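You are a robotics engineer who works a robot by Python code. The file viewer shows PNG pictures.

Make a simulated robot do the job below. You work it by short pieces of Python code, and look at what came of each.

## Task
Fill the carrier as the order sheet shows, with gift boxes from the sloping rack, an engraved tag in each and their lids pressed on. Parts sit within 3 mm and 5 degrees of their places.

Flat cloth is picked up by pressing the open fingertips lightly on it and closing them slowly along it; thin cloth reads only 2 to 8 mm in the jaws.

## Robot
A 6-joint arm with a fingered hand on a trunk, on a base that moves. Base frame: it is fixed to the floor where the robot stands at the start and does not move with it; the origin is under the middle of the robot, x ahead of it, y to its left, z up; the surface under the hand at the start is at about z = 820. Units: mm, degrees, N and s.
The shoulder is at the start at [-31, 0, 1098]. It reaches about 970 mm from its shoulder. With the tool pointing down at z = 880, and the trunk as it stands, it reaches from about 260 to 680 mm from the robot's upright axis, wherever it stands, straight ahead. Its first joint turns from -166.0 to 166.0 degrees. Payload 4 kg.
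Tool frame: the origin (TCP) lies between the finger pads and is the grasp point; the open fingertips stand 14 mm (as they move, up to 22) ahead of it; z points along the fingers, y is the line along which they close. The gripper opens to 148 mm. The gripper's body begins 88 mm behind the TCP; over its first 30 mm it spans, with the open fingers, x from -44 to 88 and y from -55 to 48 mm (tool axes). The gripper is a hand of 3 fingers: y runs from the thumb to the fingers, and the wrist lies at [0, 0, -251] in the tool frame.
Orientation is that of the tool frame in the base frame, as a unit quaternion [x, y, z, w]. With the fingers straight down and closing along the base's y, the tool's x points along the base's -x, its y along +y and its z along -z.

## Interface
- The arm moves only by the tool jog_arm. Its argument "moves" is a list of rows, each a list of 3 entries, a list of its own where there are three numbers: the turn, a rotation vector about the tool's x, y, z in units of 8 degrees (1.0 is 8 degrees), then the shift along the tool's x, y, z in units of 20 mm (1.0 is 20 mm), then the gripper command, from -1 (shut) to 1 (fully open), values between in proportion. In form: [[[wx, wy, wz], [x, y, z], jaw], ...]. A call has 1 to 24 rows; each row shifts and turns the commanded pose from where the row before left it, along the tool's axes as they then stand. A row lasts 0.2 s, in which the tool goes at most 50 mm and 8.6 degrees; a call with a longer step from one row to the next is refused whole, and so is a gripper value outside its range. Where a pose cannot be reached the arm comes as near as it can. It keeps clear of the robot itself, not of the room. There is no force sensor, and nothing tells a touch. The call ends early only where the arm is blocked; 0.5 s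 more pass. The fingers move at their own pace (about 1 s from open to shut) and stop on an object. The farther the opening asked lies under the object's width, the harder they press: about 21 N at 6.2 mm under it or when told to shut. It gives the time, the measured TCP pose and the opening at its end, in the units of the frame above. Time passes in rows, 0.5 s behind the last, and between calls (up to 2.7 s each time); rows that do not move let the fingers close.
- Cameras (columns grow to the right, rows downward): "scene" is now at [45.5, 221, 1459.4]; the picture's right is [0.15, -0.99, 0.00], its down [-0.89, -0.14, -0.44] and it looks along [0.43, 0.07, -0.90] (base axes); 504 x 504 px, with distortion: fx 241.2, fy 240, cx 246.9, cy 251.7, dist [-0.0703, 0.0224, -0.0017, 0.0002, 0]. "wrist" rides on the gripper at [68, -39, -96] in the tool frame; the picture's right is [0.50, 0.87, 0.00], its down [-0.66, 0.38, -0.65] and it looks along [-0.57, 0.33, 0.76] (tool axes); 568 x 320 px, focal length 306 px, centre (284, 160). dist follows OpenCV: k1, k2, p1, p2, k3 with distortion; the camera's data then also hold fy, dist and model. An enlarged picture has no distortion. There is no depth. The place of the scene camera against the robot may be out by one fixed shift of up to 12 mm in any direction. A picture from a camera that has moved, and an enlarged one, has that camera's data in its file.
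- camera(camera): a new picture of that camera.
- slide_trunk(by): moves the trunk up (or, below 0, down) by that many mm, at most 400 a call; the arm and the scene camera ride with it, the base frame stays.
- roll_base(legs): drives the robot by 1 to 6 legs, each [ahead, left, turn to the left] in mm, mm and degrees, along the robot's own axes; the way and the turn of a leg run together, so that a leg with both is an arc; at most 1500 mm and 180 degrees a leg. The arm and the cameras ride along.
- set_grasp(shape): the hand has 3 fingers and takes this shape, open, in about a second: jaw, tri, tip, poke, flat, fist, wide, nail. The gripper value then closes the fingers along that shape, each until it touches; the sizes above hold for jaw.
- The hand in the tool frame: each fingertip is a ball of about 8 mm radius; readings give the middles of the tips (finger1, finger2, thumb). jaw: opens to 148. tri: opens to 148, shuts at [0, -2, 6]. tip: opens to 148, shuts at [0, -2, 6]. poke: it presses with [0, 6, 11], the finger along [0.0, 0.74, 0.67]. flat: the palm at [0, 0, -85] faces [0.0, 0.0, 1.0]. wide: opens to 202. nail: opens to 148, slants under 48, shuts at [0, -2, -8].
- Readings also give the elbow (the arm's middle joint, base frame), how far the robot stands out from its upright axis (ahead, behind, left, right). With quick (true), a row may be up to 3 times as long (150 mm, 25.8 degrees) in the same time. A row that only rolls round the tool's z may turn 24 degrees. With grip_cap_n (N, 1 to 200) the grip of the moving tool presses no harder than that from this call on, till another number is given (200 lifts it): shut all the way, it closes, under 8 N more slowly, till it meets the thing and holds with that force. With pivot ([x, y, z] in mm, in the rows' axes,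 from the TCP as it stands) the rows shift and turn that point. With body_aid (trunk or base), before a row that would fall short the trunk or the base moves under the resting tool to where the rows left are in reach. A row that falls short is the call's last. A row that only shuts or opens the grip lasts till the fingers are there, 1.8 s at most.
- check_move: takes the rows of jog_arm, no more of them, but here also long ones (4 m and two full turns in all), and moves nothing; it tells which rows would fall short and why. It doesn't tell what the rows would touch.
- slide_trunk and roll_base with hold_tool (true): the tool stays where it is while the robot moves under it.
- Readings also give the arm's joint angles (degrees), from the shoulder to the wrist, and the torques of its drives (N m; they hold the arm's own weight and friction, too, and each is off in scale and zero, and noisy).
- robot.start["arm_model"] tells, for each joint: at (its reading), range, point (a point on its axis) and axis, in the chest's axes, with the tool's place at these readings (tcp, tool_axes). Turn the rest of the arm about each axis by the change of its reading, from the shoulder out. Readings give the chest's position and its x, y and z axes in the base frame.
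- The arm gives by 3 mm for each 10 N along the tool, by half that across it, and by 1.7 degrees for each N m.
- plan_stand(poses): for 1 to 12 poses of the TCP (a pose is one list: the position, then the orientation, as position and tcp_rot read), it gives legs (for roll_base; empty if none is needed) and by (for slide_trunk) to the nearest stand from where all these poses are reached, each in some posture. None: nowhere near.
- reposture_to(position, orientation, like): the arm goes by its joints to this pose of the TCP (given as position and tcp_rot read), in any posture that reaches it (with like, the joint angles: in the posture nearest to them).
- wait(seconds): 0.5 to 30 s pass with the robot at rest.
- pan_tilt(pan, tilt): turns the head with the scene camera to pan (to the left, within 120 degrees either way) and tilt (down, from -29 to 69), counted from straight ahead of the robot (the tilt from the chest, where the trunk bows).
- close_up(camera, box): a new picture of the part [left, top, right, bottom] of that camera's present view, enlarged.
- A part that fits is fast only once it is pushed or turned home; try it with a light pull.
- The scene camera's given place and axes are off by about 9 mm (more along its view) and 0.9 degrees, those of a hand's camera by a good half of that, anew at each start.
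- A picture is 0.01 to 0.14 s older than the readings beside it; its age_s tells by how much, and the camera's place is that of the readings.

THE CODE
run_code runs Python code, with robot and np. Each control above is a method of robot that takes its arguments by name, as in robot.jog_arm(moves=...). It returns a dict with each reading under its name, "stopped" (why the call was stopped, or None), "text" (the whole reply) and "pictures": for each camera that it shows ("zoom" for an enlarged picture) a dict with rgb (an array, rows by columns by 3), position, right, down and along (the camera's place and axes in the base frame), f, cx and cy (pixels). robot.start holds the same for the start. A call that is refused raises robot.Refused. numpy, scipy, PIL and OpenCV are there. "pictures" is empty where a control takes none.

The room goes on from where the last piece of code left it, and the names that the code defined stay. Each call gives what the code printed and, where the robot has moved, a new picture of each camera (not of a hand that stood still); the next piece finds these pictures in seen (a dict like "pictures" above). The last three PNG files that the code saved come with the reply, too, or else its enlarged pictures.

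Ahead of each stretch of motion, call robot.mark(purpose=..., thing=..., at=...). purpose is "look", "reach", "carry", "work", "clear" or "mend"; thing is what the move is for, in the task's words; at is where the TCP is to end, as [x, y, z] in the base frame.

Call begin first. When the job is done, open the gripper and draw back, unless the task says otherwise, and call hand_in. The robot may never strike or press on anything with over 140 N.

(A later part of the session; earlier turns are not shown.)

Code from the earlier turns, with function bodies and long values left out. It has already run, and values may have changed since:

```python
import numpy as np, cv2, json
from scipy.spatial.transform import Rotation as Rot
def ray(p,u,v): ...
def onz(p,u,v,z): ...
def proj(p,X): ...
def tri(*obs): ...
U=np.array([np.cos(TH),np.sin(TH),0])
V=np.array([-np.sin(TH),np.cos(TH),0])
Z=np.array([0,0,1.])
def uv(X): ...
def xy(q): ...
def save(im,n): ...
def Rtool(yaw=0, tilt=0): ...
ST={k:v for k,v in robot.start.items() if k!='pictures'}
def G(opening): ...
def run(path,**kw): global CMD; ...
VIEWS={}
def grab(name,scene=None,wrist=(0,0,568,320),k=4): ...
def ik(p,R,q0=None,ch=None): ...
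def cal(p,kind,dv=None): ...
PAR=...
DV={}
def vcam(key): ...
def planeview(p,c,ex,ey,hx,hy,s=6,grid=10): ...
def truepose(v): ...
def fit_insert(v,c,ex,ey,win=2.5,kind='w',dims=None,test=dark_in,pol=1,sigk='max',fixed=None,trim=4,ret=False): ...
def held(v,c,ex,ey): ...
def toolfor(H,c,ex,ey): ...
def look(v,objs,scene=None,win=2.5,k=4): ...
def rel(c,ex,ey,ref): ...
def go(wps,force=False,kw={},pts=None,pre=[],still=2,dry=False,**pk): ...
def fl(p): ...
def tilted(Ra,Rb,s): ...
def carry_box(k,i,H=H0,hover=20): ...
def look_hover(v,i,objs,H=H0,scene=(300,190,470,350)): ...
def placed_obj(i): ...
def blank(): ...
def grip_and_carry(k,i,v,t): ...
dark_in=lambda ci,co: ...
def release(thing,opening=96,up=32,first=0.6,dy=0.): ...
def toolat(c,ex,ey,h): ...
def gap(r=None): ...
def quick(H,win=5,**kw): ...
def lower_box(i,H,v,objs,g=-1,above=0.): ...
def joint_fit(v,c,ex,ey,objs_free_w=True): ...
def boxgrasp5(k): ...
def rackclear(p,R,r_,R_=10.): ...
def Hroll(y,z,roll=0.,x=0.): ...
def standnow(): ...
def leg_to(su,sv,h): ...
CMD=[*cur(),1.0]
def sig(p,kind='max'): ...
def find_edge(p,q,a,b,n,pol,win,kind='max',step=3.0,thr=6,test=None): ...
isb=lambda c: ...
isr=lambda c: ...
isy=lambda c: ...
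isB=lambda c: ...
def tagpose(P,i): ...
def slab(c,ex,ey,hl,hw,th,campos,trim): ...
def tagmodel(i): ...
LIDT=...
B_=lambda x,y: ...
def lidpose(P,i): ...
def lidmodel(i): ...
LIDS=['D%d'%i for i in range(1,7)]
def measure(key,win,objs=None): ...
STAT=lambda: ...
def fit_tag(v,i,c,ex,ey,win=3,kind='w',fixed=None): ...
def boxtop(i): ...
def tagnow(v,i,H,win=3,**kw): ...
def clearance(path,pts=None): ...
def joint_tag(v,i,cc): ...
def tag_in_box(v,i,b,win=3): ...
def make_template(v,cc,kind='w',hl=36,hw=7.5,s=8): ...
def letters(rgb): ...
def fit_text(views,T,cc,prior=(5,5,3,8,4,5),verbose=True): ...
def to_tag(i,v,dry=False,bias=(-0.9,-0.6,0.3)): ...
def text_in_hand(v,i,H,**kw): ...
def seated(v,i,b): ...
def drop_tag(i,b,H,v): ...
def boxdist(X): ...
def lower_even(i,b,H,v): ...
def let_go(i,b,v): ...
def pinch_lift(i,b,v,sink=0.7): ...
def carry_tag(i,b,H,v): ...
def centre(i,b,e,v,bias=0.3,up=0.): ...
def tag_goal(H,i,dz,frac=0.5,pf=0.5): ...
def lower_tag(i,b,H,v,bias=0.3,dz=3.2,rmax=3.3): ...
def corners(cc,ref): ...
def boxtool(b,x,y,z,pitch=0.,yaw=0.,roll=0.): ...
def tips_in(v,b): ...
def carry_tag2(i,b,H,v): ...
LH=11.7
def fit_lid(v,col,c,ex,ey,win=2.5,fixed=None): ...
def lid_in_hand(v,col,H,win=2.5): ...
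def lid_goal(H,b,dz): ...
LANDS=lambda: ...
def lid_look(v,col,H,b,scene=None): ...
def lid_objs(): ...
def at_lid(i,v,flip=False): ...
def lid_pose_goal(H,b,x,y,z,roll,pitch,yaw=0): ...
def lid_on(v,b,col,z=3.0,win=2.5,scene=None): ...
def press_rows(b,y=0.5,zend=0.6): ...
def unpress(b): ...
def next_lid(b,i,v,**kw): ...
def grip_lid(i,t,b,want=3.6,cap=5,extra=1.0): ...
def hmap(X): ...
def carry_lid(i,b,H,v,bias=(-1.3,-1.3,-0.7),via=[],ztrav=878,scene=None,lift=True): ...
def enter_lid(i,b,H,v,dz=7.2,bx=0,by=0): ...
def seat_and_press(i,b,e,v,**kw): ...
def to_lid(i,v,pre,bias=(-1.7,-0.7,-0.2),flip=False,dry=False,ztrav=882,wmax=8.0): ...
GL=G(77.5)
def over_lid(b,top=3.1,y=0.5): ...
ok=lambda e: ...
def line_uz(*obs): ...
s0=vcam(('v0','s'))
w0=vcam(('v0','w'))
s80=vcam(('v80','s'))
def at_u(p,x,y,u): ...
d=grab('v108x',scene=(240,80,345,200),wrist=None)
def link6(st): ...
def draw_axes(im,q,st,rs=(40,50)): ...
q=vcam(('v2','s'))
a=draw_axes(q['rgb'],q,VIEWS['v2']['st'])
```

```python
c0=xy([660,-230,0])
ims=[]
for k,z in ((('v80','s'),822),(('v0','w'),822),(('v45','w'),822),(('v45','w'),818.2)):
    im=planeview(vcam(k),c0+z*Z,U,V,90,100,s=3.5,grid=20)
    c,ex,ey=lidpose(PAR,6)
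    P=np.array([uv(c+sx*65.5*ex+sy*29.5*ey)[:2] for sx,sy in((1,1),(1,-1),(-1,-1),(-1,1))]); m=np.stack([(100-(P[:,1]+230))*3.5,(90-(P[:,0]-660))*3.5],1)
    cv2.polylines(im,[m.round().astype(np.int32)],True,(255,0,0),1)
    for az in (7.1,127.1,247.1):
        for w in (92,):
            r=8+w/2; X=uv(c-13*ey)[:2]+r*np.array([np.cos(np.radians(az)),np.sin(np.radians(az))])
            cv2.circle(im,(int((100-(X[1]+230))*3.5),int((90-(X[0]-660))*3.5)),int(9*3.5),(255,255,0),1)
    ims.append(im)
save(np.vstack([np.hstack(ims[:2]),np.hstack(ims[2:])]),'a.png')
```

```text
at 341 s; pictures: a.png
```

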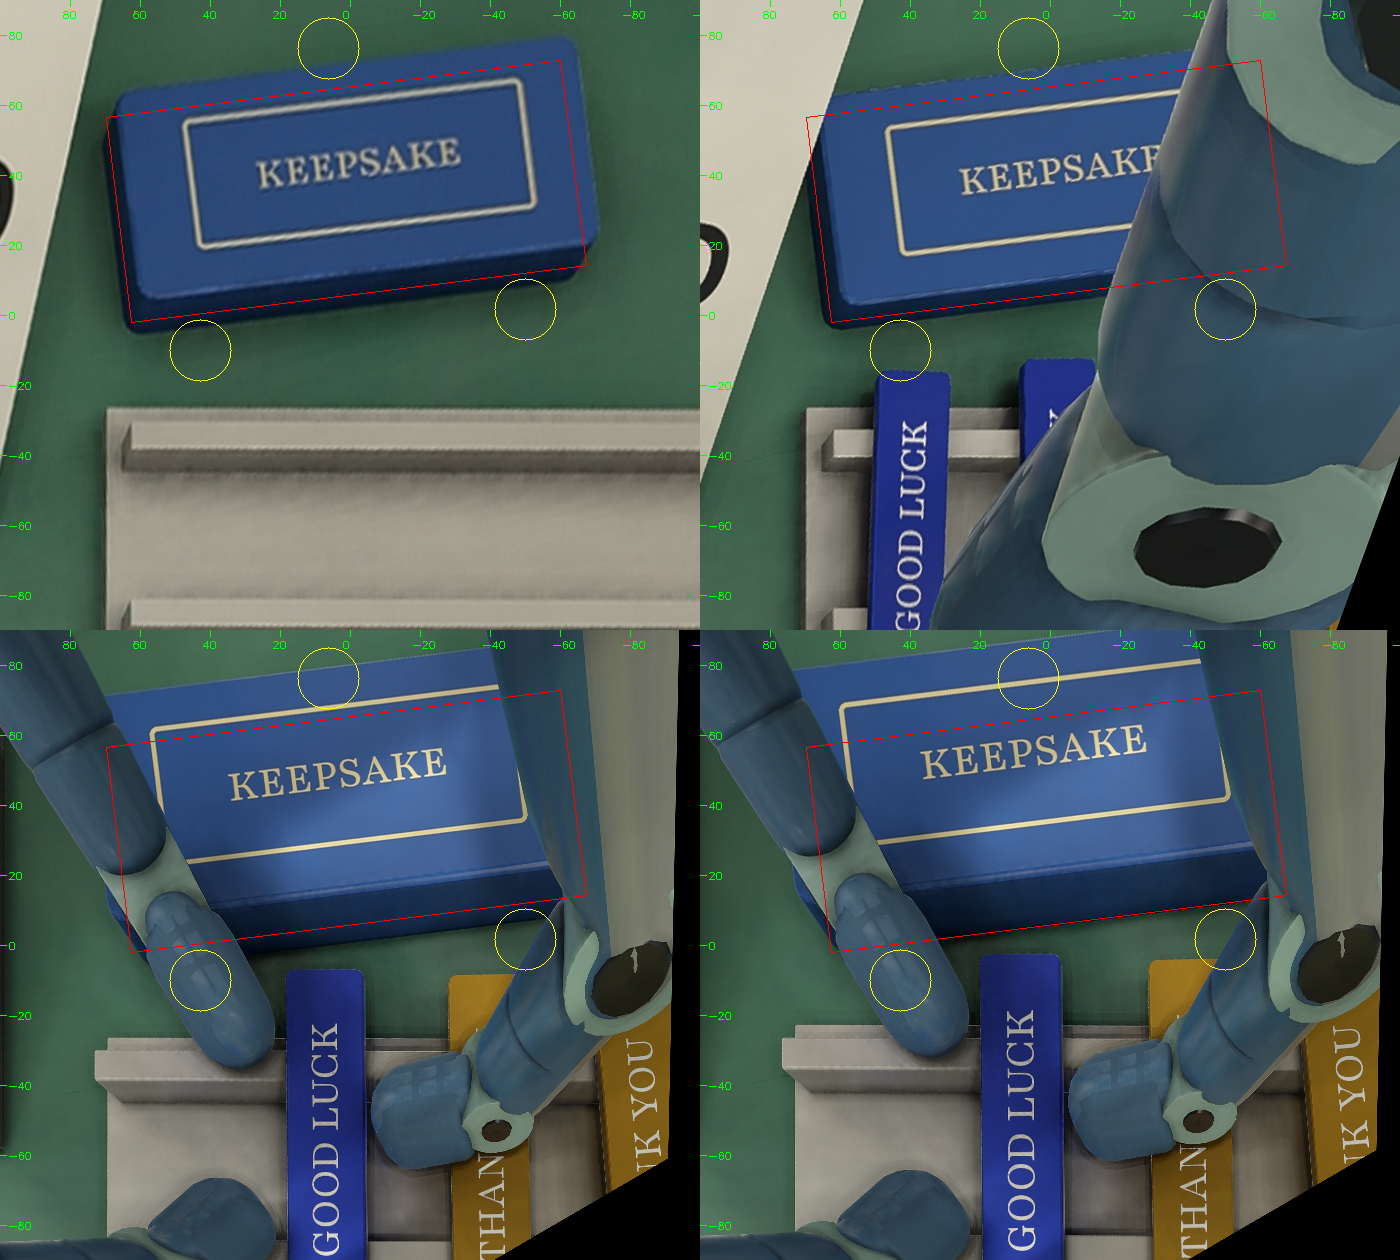

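```python
v='v108'; q=vcam((v,'w')); p,R=truepose(v); im=q['rgb'].copy()
for off,col in (((0,0),(255,0,0)),((0,2),(0,255,0))):
    m=proj(q,np.array([p+R@np.array([*off,z]) for z in(-12,-6,0,6)])).round().astype(int)
    for x in m: cv2.circle(im,tuple(map(int,x)),3,col,-1)
save(cv2.resize(im[380:900,850:1450],None,fx=1.5,fy=1.5),'a.png')
# fingertip balls in a view with open fingers
v='v105'; q=vcam((v,'w')); p,R=truepose(v); im=q['rgb'].copy()
for f in VIEWS[v]['st']['fingertips']:
    for off,col in (((0,0,0),(255,0,0)),((0,2,1),(0,255,0))):
        X=p+R@(np.array(f)+off); m=proj(q,X[None])[0]; r=8*q['f']/np.linalg.norm(X-q['position']); cv2.circle(im,tuple(map(int,m)),int(r),col,2)
save(cv2.resize(im,None,fx=.6,fy=.6),'b.png')
```

```text
at 341 s; pictures: a.png, b.png
```

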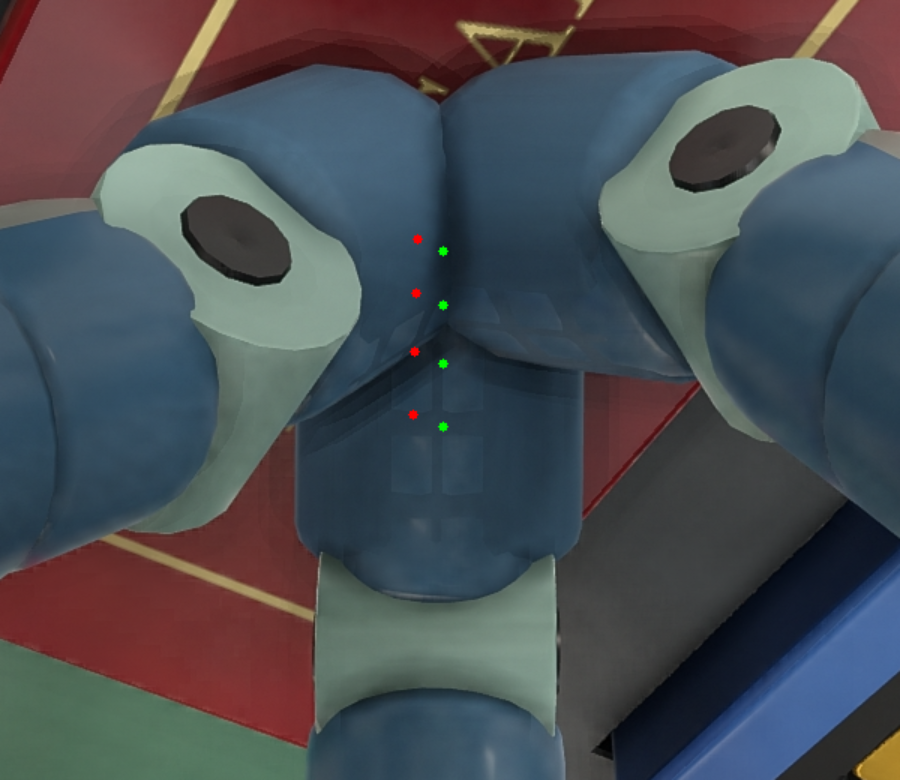

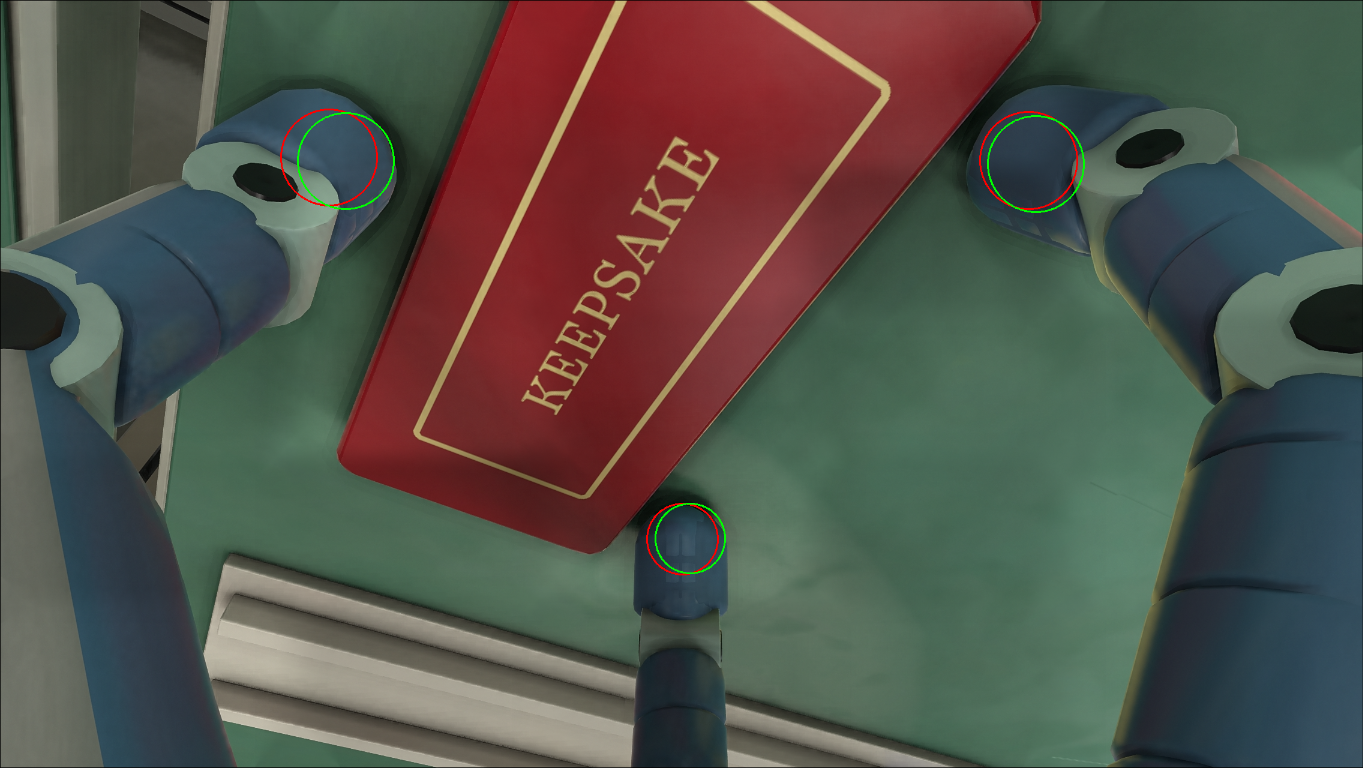

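```python
def Hturn(a,r=14,z=4.3):
    """grasp with the lid turned by a degrees against the hand; the lone digit lies along the lid's +y for a=-60,180,60"""
    M=np.diag([-1.,1,-1])@Rot.from_rotvec([0,0,np.radians(a)]).as_matrix(); return np.array([0,2,z])+r*M[:,1],M
H6=Hturn(-60,z=5.0); p,R=toolfor(H6,*lidpose(PAR,6)); print(uv(p),ik(p,R,ST['joint angles']))
robot.mark(purpose='reach',thing='blue lid',at=fl(p)); p=p+xy([-1.6,-0.6,-0.5])
pre=unpress(2); R0=CMD[1]; g=G(98)
wps=[(xy([474,70,883]),R0,G(30),35),(xy([505,-185,884]),tilted(R0,R,.7),G(80),45),(p+42*Z-22*U,R,g,40),(p+18*Z,R,g,22),(p+6*Z,R,g,11),(p,R,g,5)]
path=go(wps,blend=45,pre=pre,dry=True)
run(path)
look('v109',['D6']); cc=fit_lid('v109','b',*lidpose(PAR,6),fixed=[5,5,.3,.3,.3,5]); Hn=held('v109',*cc); print(Hn[0],np.degrees(Rot.from_matrix(Hn[1]@H6[1].T).as_rotvec()),ST['joint torques'])
save(cv2.resize(VIEWS['v109']['w']['rgb'],None,fx=.5,fy=.5),'a.png')
```

```text
[ 680.8  -232.39  834.85] (array([ 13.86,  62.46,   0.  ,  42.02,   2.21,  67.04, -74.22]), np.float64(3.534787859129266e-10))
rows 19 clear [-8, 1, 8, 13, 20, 21, 21, 21, 21, 34, 33, 32, 30, 28, 20, 4, -6, -12, -14]
t 345.2 stopped None | uvz [ 680.85 -229.23  835.4 ] meas-cmd [1.66 3.76 1.05] rot err [-0.15, -0.07, 0.46] | grip 97.1 [[49.7, 28.4, 6.1], [-48.2, 27.9, 5.4], [1.2, -56.7, 5.4]] | q [13.8, 61.9, 0.0, 42.8, 2.2, 66.7, -74.7]

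('v109', 'w') 10 rms 0.06 med 0.05 [-0.   -0.02 -0.   -0.65  0.32  1.02]
true-cmd [1.37 2.52 0.11] [-0.19 -0.04  0.5 ]
fit [-0.01 -0.02  0.02  0.01 -0.02 -0.01] n [14, 14, 44, 44] med res 0.02
[-13.12   7.23   4.6 ] [-0.15  0.1   0.51] [1.14, -25.98, -0.28, -5.97, 0.08, 0.03, 0.06]
at 345 s; pictures: scene, wrist, a.png
```

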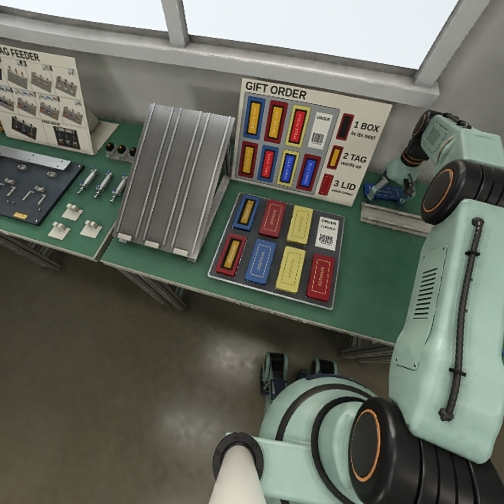

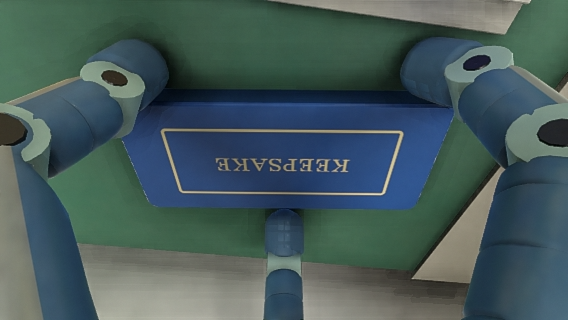

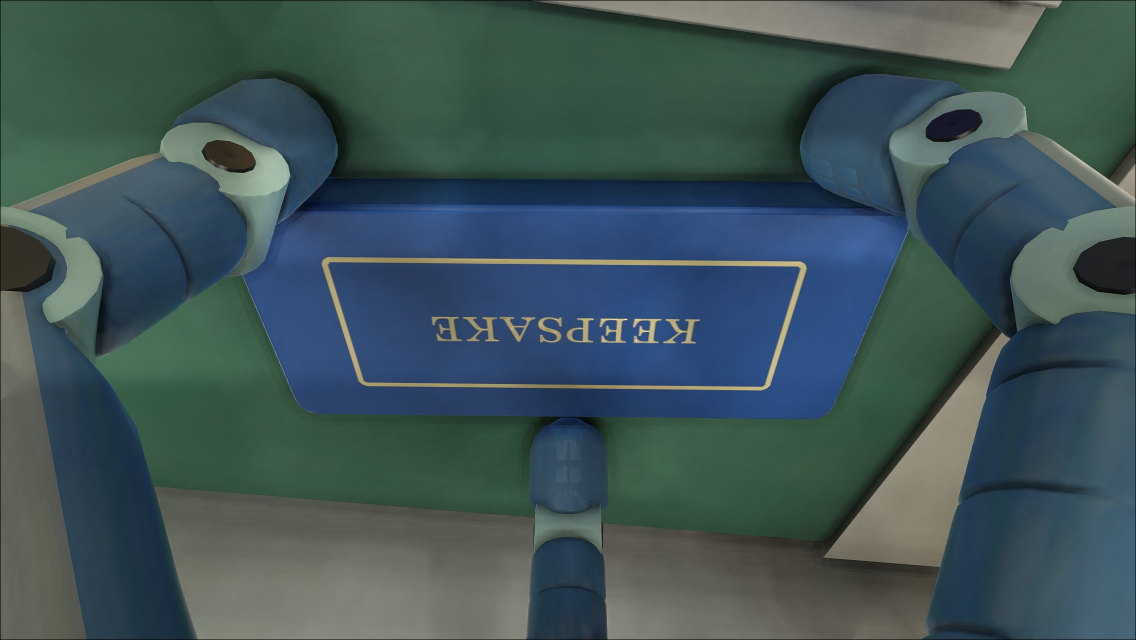

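```python
def lid_in_hand(v,col,H,win=2.5):
    p,R=truepose(v); Rb=R@H[1]; cc=fit_lid(v,col,p+R@H[0],Rb[:,0],Rb[:,1],win=win); Hn=held(v,*cc)
    a=np.degrees(np.arctan2(*(np.diag([-1.,1,-1])@Hn[1])[[1,0],0])); a=60*round(a/60); M=Hturn(a)[1]
    print('lid in hand (lid axes)',(M.T@(Hn[0]-[0,2,0])).round(2),np.degrees(Rot.from_matrix(M.T@Hn[1]).as_rotvec()).round(2)); return cc
def gap3(H):
    f=np.array(ST['fingertips'])@H[1][:,1]; f=np.sort(f); return (f[2]-(f[0]+f[1])/2) if f[1]<0 else ((f[1]+f[2])/2-f[0])
p0,R0,g0=CMD; p1=p0-0.45*Z-1.0*V; p2=p1-1.0*Z
run([(p1,R0,G(90)),(p1,R0,GL),(p1,R0,GL),(p2,R0,GL)],grip_cap_n=5); print('gap',gap3(Hn),ST['joint torques'])
grab('t',k=3); DV[('t','w')]=np.zeros(6); cc=lid_in_hand('t','b',Hn,win=3); HLD=held('t',*cc); LIDS.remove('D6')
robot.mark(purpose='carry',thing='blue lid',at=fl(lid_goal(HLD,1,3.1)[0]))
p0,R0,g0=CMD
r=run([(p0+4*Z,R0,g0),(p0+13*Z,R0,g0),(p0+25*Z-3*U,R0,g0)]); print('gap',gap3(Hn))
grab('t',k=3); DV[('t','w')]=np.zeros(6); cc=lid_in_hand('t','b',HLD); HLD=held('t',*cc)
save(cv2.resize(VIEWS['t']['w']['rgb'],None,fx=.6,fy=.6),'a.png')
```

```text
t 346.9 stopped None | uvz [ 682.59 -231.28  835.7 ] meas-cmd [3.4 2.7 2.8] rot err [-0.23, -0.28, 0.57] | grip 77.0 [[39.9, 21.8, 4.8], [-42.1, 24.9, 5.5], [0.0, -44.0, 6.2]] | q [14.0, 61.9, 0.0, 42.8, 2.3, 66.4, -74.9]
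gap 71.7326669173797 [1.1, -23.59, -0.27, -5.07, 0.15, -0.1, 0.06]
fit [-0.64  0.71  0.31 -0.2  -0.02  1.27] n [14, 14, 44, 44] med res 0.01
lid in hand (lid axes) [ 1.4  14.68 -4.28] [-0.21  0.16  0.76]
t 348.0 stopped None | uvz [ 679.68 -230.53  857.4 ] meas-cmd [ 3.49  3.46 -0.5 ] rot err [-0.15, -0.07, 0.46] | grip 75.3 [[38.9, 21.7, 5.6], [-43.2, 24.5, 6.1], [-0.4, -44.0, 5.6]] | q [14.0, 59.2, 0.0, 44.6, 2.1, 67.6, -74.8]
gap 71.90867303323915
fit [ 0.32  0.26 -0.47  0.4  -0.43 -0.19] n [14, 14, 44, 44] med res 0.02
lid in hand (lid axes) [ 1.72 14.95 -4.76] [ 0.19 -0.26  0.57]
at 348 s; pictures: scene, wrist, a.png
```

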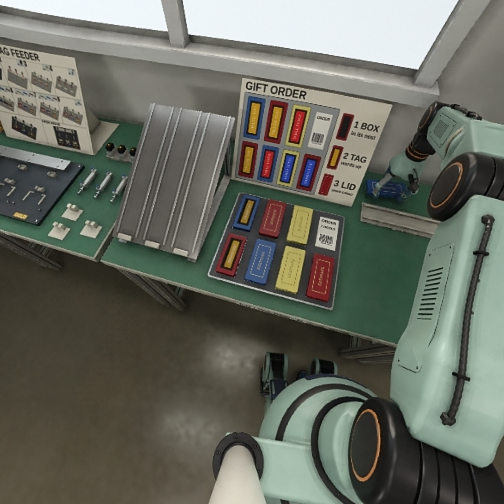

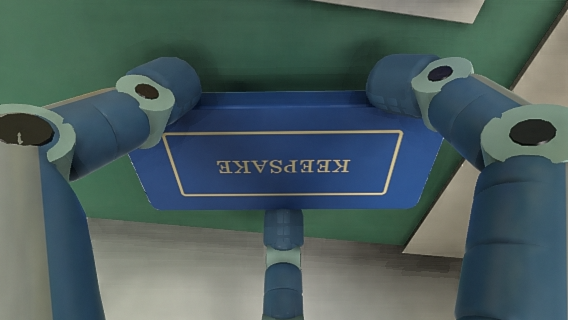

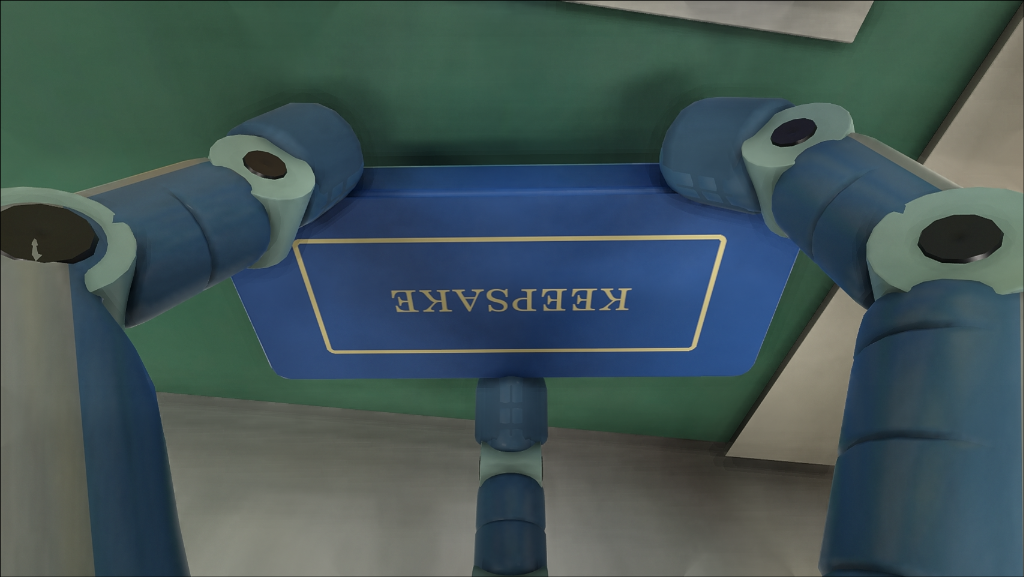

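```python
def lidpts(H): return [list(H[0]+H[1]@np.array([sx*65.5,sy*29.5,-11.7])) for sx in(-1,1) for sy in(-1,1)]
Hc=(HLD[0]+[0,0,0.4],HLD[1]); p,R=lid_goal(Hc,1,LH+2.9); p=p+xy([-1.1,-1.3,-0.1]); p0,R0,g0=CMD
print(uv(p),ik(p,R,ST['joint angles'])[0])
wps=[(xy([630,-232,876]),R0,g0,28),(xy([505,-190,881]),tilted(R0,R,.25),g0,40),(xy([471,160,880]),R,g0,42),(p+6*Z,R,g0,16),(p,R,g0,5)]
path=go(wps,blend=40,pts=lidpts(HLD),dry=True,still=2)
run(path); print('gap',gap3(HLD))
grab('v110',scene=(215,170,300,255)); DV[('v110','w')]=np.zeros(6); cc=lid_in_hand('v110','b',HLD); HLD=held('v110',*cc); print(rel(*cc,boxtop(1)))
save(cv2.resize(VIEWS['v110']['w']['rgb'],None,fx=.65,fy=.65),'a.png'); save(cv2.resize(VIEWS['v110']['s']['rgb'],None,fx=1.6,fy=1.6),'b.png')
```

```text
[469.5  181.18 863.35] [ -27.74   40.67    0.     83.72   -5.53   48.2  -110.67]
rows 18 clear [11, 20, 25, 27, 28, 16, 17, 17, 16, 16, 16, 16, 16, 16, 13, 6, 2, 0]
t 352.2 stopped None | uvz [469.96 183.22 863.2 ] meas-cmd [ 0.46  2.04 -0.15] rot err [-0.01, 0.27, 0.43] | grip 77.0 [[40.9, 22.5, 6.2], [-39.9, 23.2, 6.2], [-0.1, -47.3, 6.0]] | q [-27.8, 41.2, 0.0, 82.7, -5.3, 49.1, -111.3]
gap 70.02390900482632
fit [0. 0. 0. 0. 0. 0.] n [0, 0, 0, 0] med res nan
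lid in hand (lid axes) [ 1.72 14.95 -4.76] [ 0.19 -0.26  0.57]
(array([-1.59,  1.35, 14.18]), array([-0.12,  0.36,  0.44]))
at 352 s; pictures: scene, wrist, a.png, b.png
```

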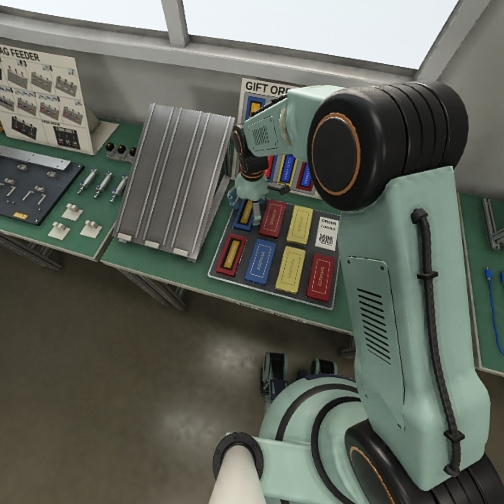

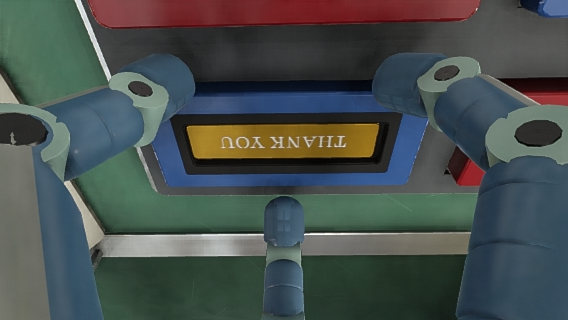

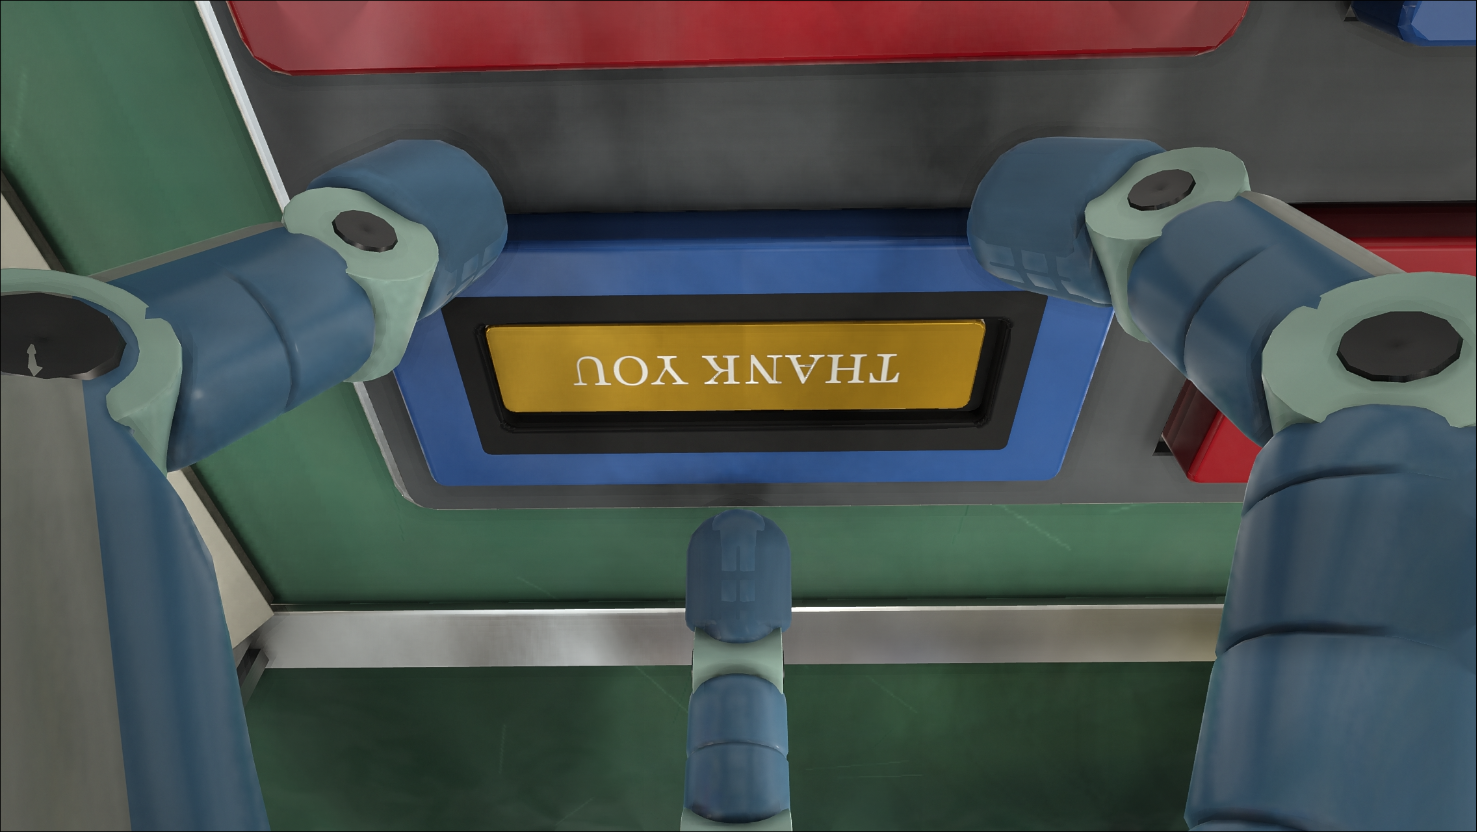

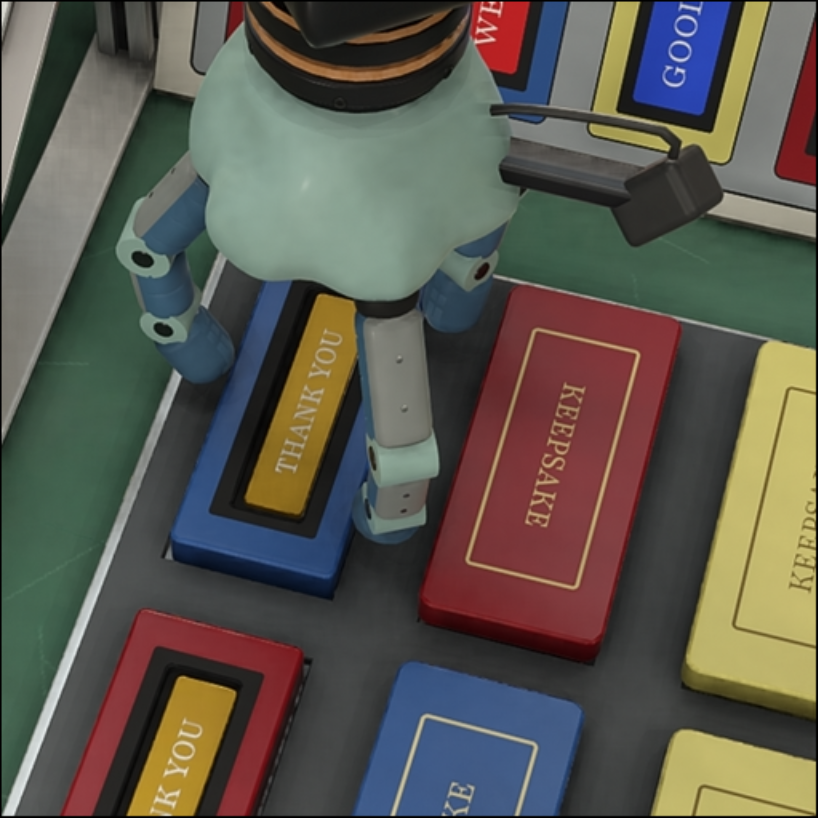

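```python
look('v110',['P1','P4'])
p0,R0,g0=CMD; R=Rtool(-15); pe=xy([440,-225,935])
robot.mark(purpose='mend',thing='blue lid',at=fl(pe))
go([(p0+30*Z-10*V,R0,G(90),25),(xy([455,20,925]),tilted(R0,R,.5),G(98),45),(pe,R,G(98),45)],blend=40,still=1)
look('v111',['L'],scene=(330,160,470,290))
save(cv2.resize(VIEWS['v111']['w']['rgb'],None,fx=.5,fy=.5),'a.png'); save(VIEWS['v111']['s']['rgb'],'b.png')
```

```text
('v110', 'w') 6 rms 0.40 med 0.28 [ 0.01 -0.01  0.07 -0.   -0.85 -0.72]
true-cmd [-0.33  1.53 -0.71] [-0.14  0.4   0.38]
rows 13 clear [12, 29, 38, 44, 51, 57, 62, 65, 66, 68, 83, 85, 86]
t 355.4 stopped None | uvz [ 442.51 -222.77  934.7 ] meas-cmd [ 2.51  2.23 -0.3 ] rot err [-0.14, -0.08, 0.61] | grip 97.2 [[49.3, 28.4, 5.8], [-49.6, 28.3, 6.4], [-0.1, -56.9, 6.8]] | q [16.9, 18.0, 0.0, 111.3, 3.7, 42.2, -87.5]

('v111', 'w') 11 rms 0.18 med 0.07 [-0.    0.    0.02  0.55  0.44  0.89]
('v111', 's') 7 rms 0.03 med 0.02 [-0.01 -0.    0.    0.    0.04  0.  ]
true-cmd [ 2.81  0.85 -0.41] [-0.03 -0.07  0.42]
at 355 s; pictures: scene, wrist, a.png, b.png
```

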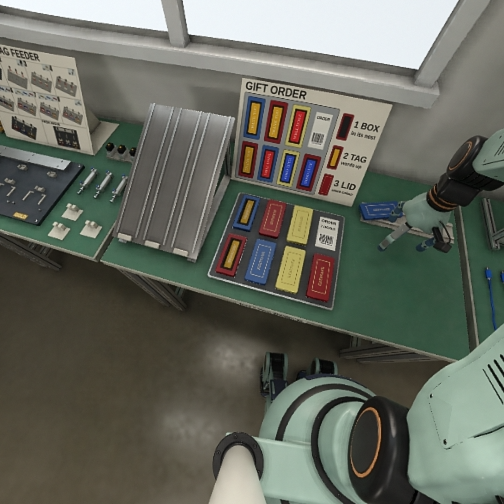

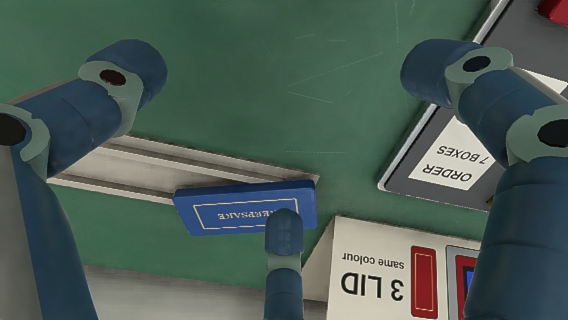

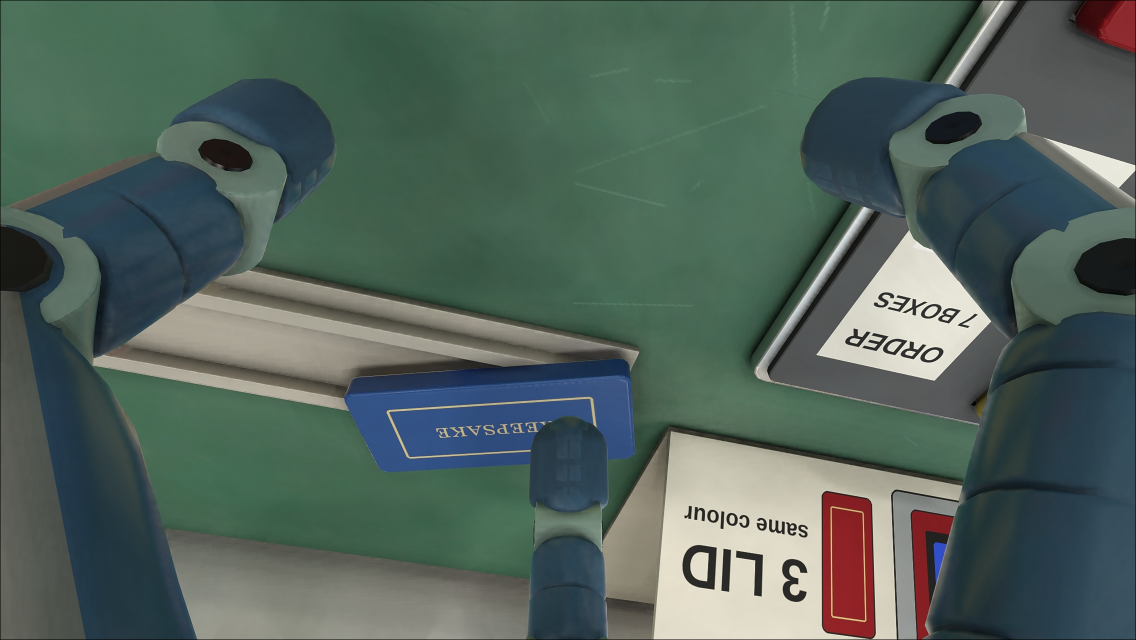

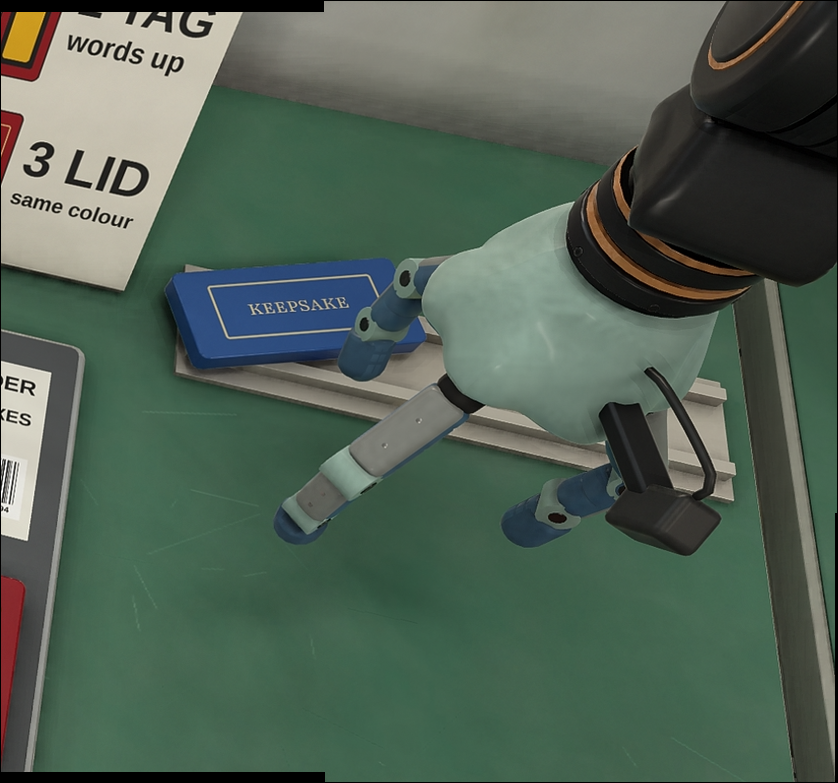

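```python
v='v111'; qw=vcam((v,'w')); qs=vcam((v,'s'))
X1,e1=tri((qw,388*2,411*2),(qs,367,274)); print(uv(X1),e1)
# frame corners in the wrist view
P=[onz(qw,x*2,y*2,842.5) for x,y in((388,411),(408,457),(594,398))]; print([uv(a).round(1) for a in P])
ex=(P[0]-P[2]); ex/=np.linalg.norm(ex); ey=np.cross(Z,ex); c=(P[1]+P[2])/2
cc=fit_lid(v,'b',c,ex,ey,win=4); print(uv(cc[0]),uv(cc[1]),uv(cc[2]))
cs=fit_insert(v,*cc,win=3,kind='s',dims=(PAR['fl']/2,PAR['fw']/2),test=LIDT['b'][2],pol=2,sigk='r',trim=3,fixed=[5,5,.5,1,1,3]); print(uv(cs[0]),uv(cs[1]),uv(cs[2]))
L6=cc
c0=xy([600,-230,0]); ims=[]
for k,z in ((('v80','s'),830.5),((v,'s'),830.5),(('v45','w'),830.5),((v,'w'),830.5)):
    im=planeview(vcam(k),c0+z*Z,U,V,80,100,s=3.5,grid=20)
    c,ex,ey=L6
    P=np.array([uv(c+sx*65.5*ex+sy*29.5*ey)[:2] for sx,sy in((1,1),(1,-1),(-1,-1),(-1,1))]); m=np.stack([(100-(P[:,1]+230))*3.5,(80-(P[:,0]-600))*3.5],1)
    cv2.polylines(im,[m.round().astype(np.int32)],True,(255,0,0),1); ims.append(im)
save(np.vstack([np.hstack(ims[:2]),np.hstack(ims[2:])]),'a.png')
```

```text
[ 680.33 -278.32  787.77] [6.6, 6.6]
[array([ 603.1, -267.4,  842.5]), array([ 635.6, -255.2,  842.5]), array([ 568.8, -178.2,  842.5])]
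fit [ 0.82  0.75 -0.62  0.02  0.01  0.25] n [14, 7, 29, 44] med res 0.06
[ 603.2  -217.2   841.88] [ 0.36 -0.93 -0.  ] [0.93 0.36 0.  ]
fit [ 0.04 -0.33 -0.   -0.06  0.04 -0.04] n [6, 14, 44, 34] med res 0.01
[ 602.91 -217.36  841.88] [ 0.36 -0.93 -0.  ] [ 0.93  0.36 -0.  ]
at 355 s; pictures: a.png
```

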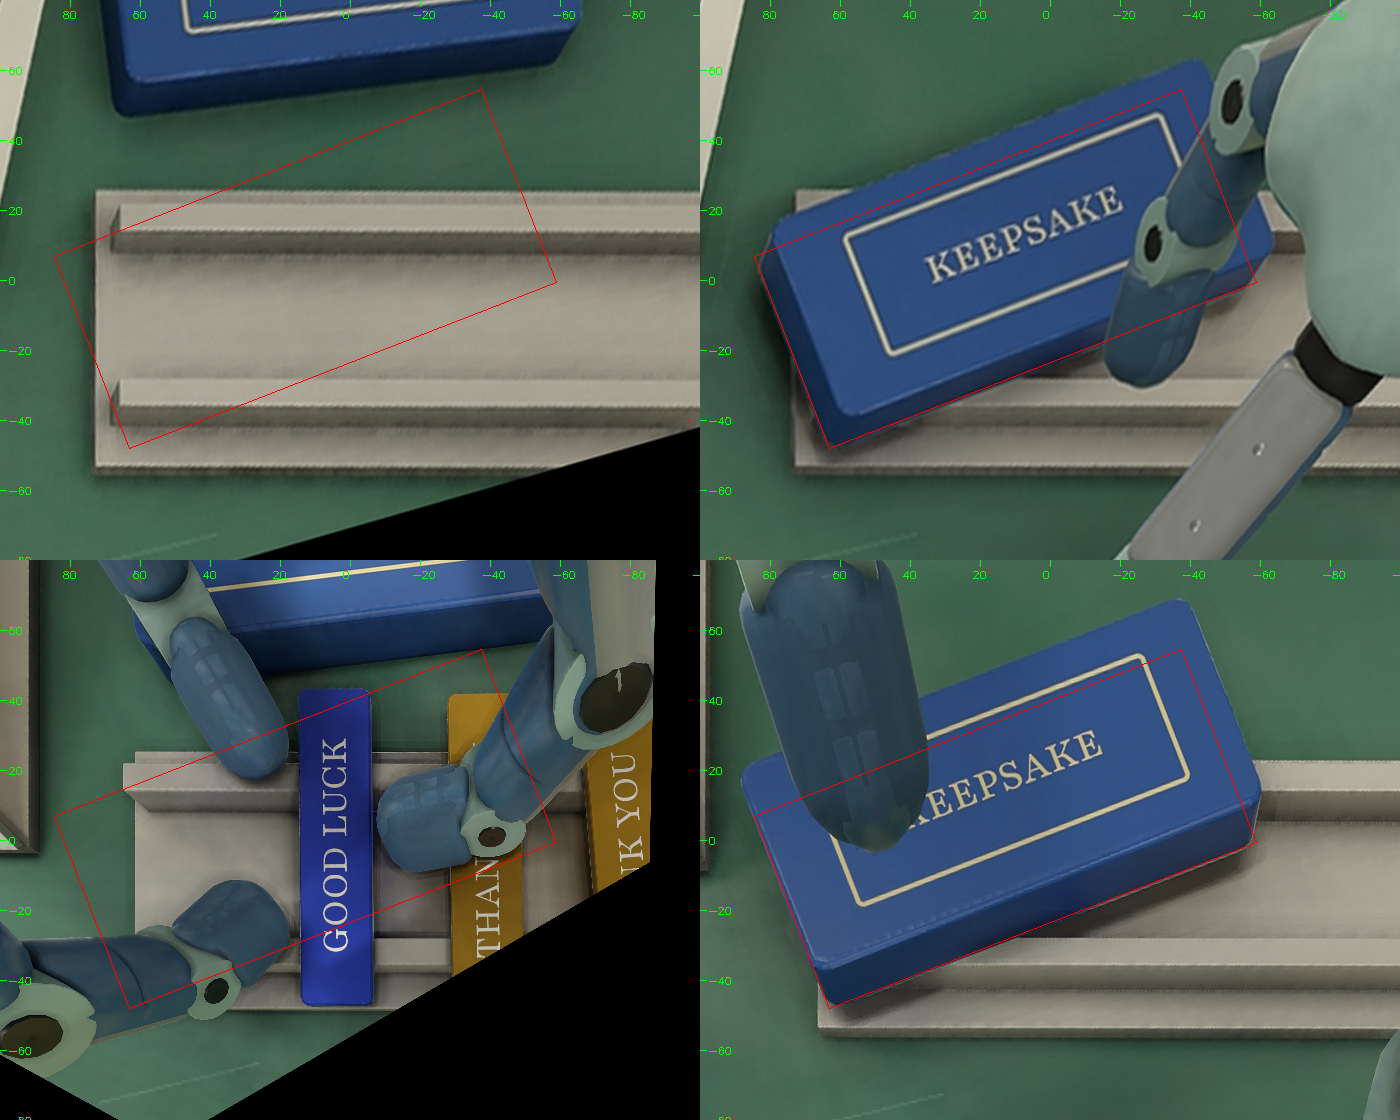

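```python
Lc=((L6[0]+cs[0])/2,)+tuple(a/np.linalg.norm(a) for a in (L6[1]*[1,1,0],np.cross(Z,L6[1]*[1,1,0])))
H6=Hturn(-60,z=1.8); p,R=toolfor(H6,*Lc)
robot.mark(purpose='mend',thing='blue lid',at=fl(p)); p=p+xy([-1.6,-1.6,-0.2]); g=G(98)
go([(p+45*Z-25*U,R,g,40),(p+20*Z,R,g,22),(p+6*Z,R,g,11),(p,R,g,5)],blend=20)
grab('v112'); DV[('v112','w')]=np.zeros(6); cc=lid_in_hand('v112','b',H6,win=3); Hn=held('v112',*cc); print(ST['joint torques'])
save(cv2.resize(VIEWS['v112']['w']['rgb'],None,fx=.5,fy=.5),'a.png')
```

```text
rows 9 clear [79, 67, 54, 39, 25, 11, 1, -3, -5]
t 357.7 stopped None | uvz [ 591.48 -224.48  843.8 ] meas-cmd [3.38 1.46 0.32] rot err [0.05, 0.22, 0.06] | grip 97.2 [[49.3, 28.4, 5.8], [-49.6, 28.3, 6.4], [-0.1, -56.9, 6.8]] | q [14.2, 44.5, 0.0, 77.9, 2.9, 49.2, -89.8]
fit [-0.04 -0.46  0.98  0.13 -0.07 -0.01] n [14, 14, 44, 44] med res 0.02
lid in hand (lid axes) [-0.04 13.54 -0.82] [ 0.13 -0.07 -0.01]
[1.04, -23.36, -0.11, -5.17, 0.02, -0.03, 0.12]
at 358 s; pictures: scene, wrist, a.png
```

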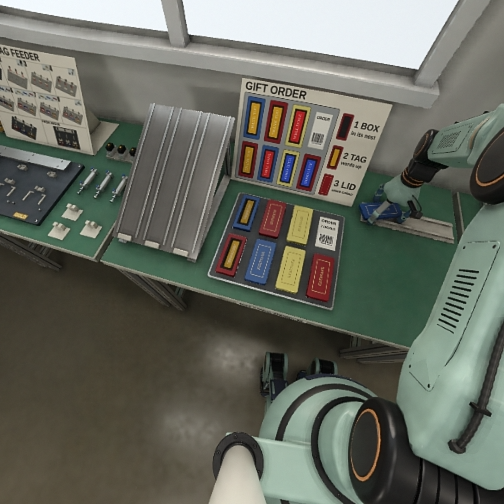

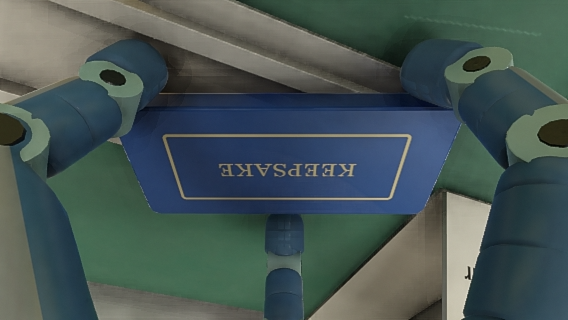

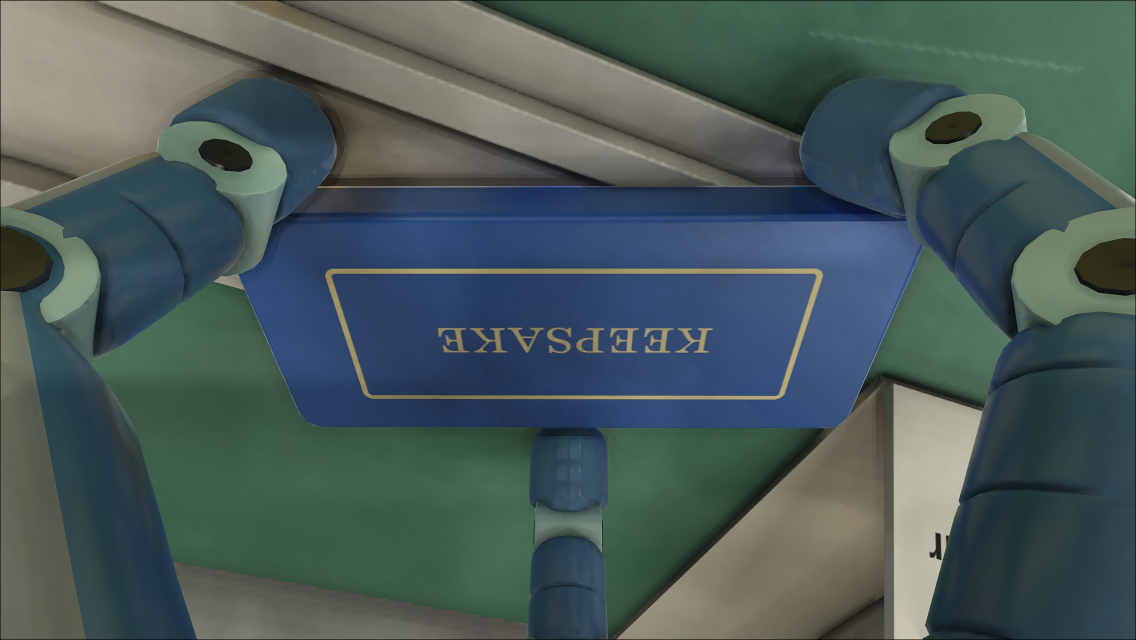

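```python
p0,R0,g0=CMD; p1=p0+0.5*Z; GD=G(75)
run([(p1,R0,G(90)),(p1,R0,GD),(p1,R0,GD),(p1,R0,GD)],grip_cap_n=8); print('gap',gap3(Hn),ST['joint torques'])
grab('t',k=3); DV[('t','w')]=np.zeros(6); cc=lid_in_hand('t','b',Hn,win=3); HLD=held('t',*cc)
assert 69<gap3(Hn)<74 and HLD[0][2]<2.6
robot.mark(purpose='carry',thing='blue lid',at=fl(lid_goal(HLD,1,3.1)[0]))
Hc=(HLD[0]+[0,0,0.3],HLD[1]); p,R=lid_goal(Hc,1,LH+2.9); p=p+xy([0.0,-1.4,0.4]); p0,R0,g0=CMD
wps=[(p0+16*Z,R0,g0,10),(xy([505,-185,879]),tilted(R0,R,.15),g0,32),(xy([471,160,878]),R,g0,42),(p+6*Z,R,g0,16),(p,R,g0,5)]
path=go(wps,blend=40,pts=lidpts(HLD),dry=True,still=2)
run(path); print('gap',gap3(HLD))
grab('v113',scene=(215,170,300,255)); DV[('v113','w')]=np.zeros(6); cc=lid_in_hand('v113','b',HLD); HLD=held('v113',*cc); print(rel(*cc,boxtop(1)))
save(cv2.resize(VIEWS['v113']['w']['rgb'],None,fx=.65,fy=.65),'a.png'); save(cv2.resize(VIEWS['v113']['s']['rgb'],None,fx=1.6,fy=1.6),'b.png')
```

```text
t 359.8 stopped None | uvz [ 591.48 -224.48  843.9 ] meas-cmd [ 3.38  1.46 -0.08] rot err [0.03, 0.11, 0.06] | grip 77.6 [[37.5, 20.9, 5.1], [-43.7, 24.0, 5.5], [-0.1, -47.0, 6.4]] | q [14.2, 44.5, 0.0, 77.9, 2.9, 49.1, -89.8]
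gap 72.56517537361583 [0.86, -22.81, -0.04, -5.66, 0.04, 0.02, 0.11]
fit [ 0.31  0.78  0.71 -0.64 -0.37 -0.42] n [14, 14, 44, 44] med res 0.01
lid in hand (lid axes) [ 0.27 14.32 -0.11] [-0.51 -0.44 -0.43]
rows 17 clear [0, 7, 15, 22, 16, 19, 16, 16, 16, 16, 15, 15, 15, 11, 3, -1, -3]
t 363.8 stopped None | uvz [473.03 184.21 858.  ] meas-cmd [ 0.73  2.5  -0.9 ] rot err [0.04, 0.38, 0.32] | grip 74.9 [[39.3, 22.4, 6.5], [-38.4, 23.1, 6.5], [0.0, -45.4, 6.4]] | q [-27.3, 41.7, 0.0, 82.4, -4.3, 48.5, -113.3]
gap 67.56151751413466
fit [0. 0. 0. 0. 0. 0.] n [0, 0, 0, 0] med res nan
lid in hand (lid axes) [ 0.27 14.32 -0.11] [-0.51 -0.44 -0.43]
(array([ 1.23, -0.75, 15.05]), array([-0.04,  0.26,  0.2 ]))
at 364 s; pictures: scene, wrist, a.png, b.png
```

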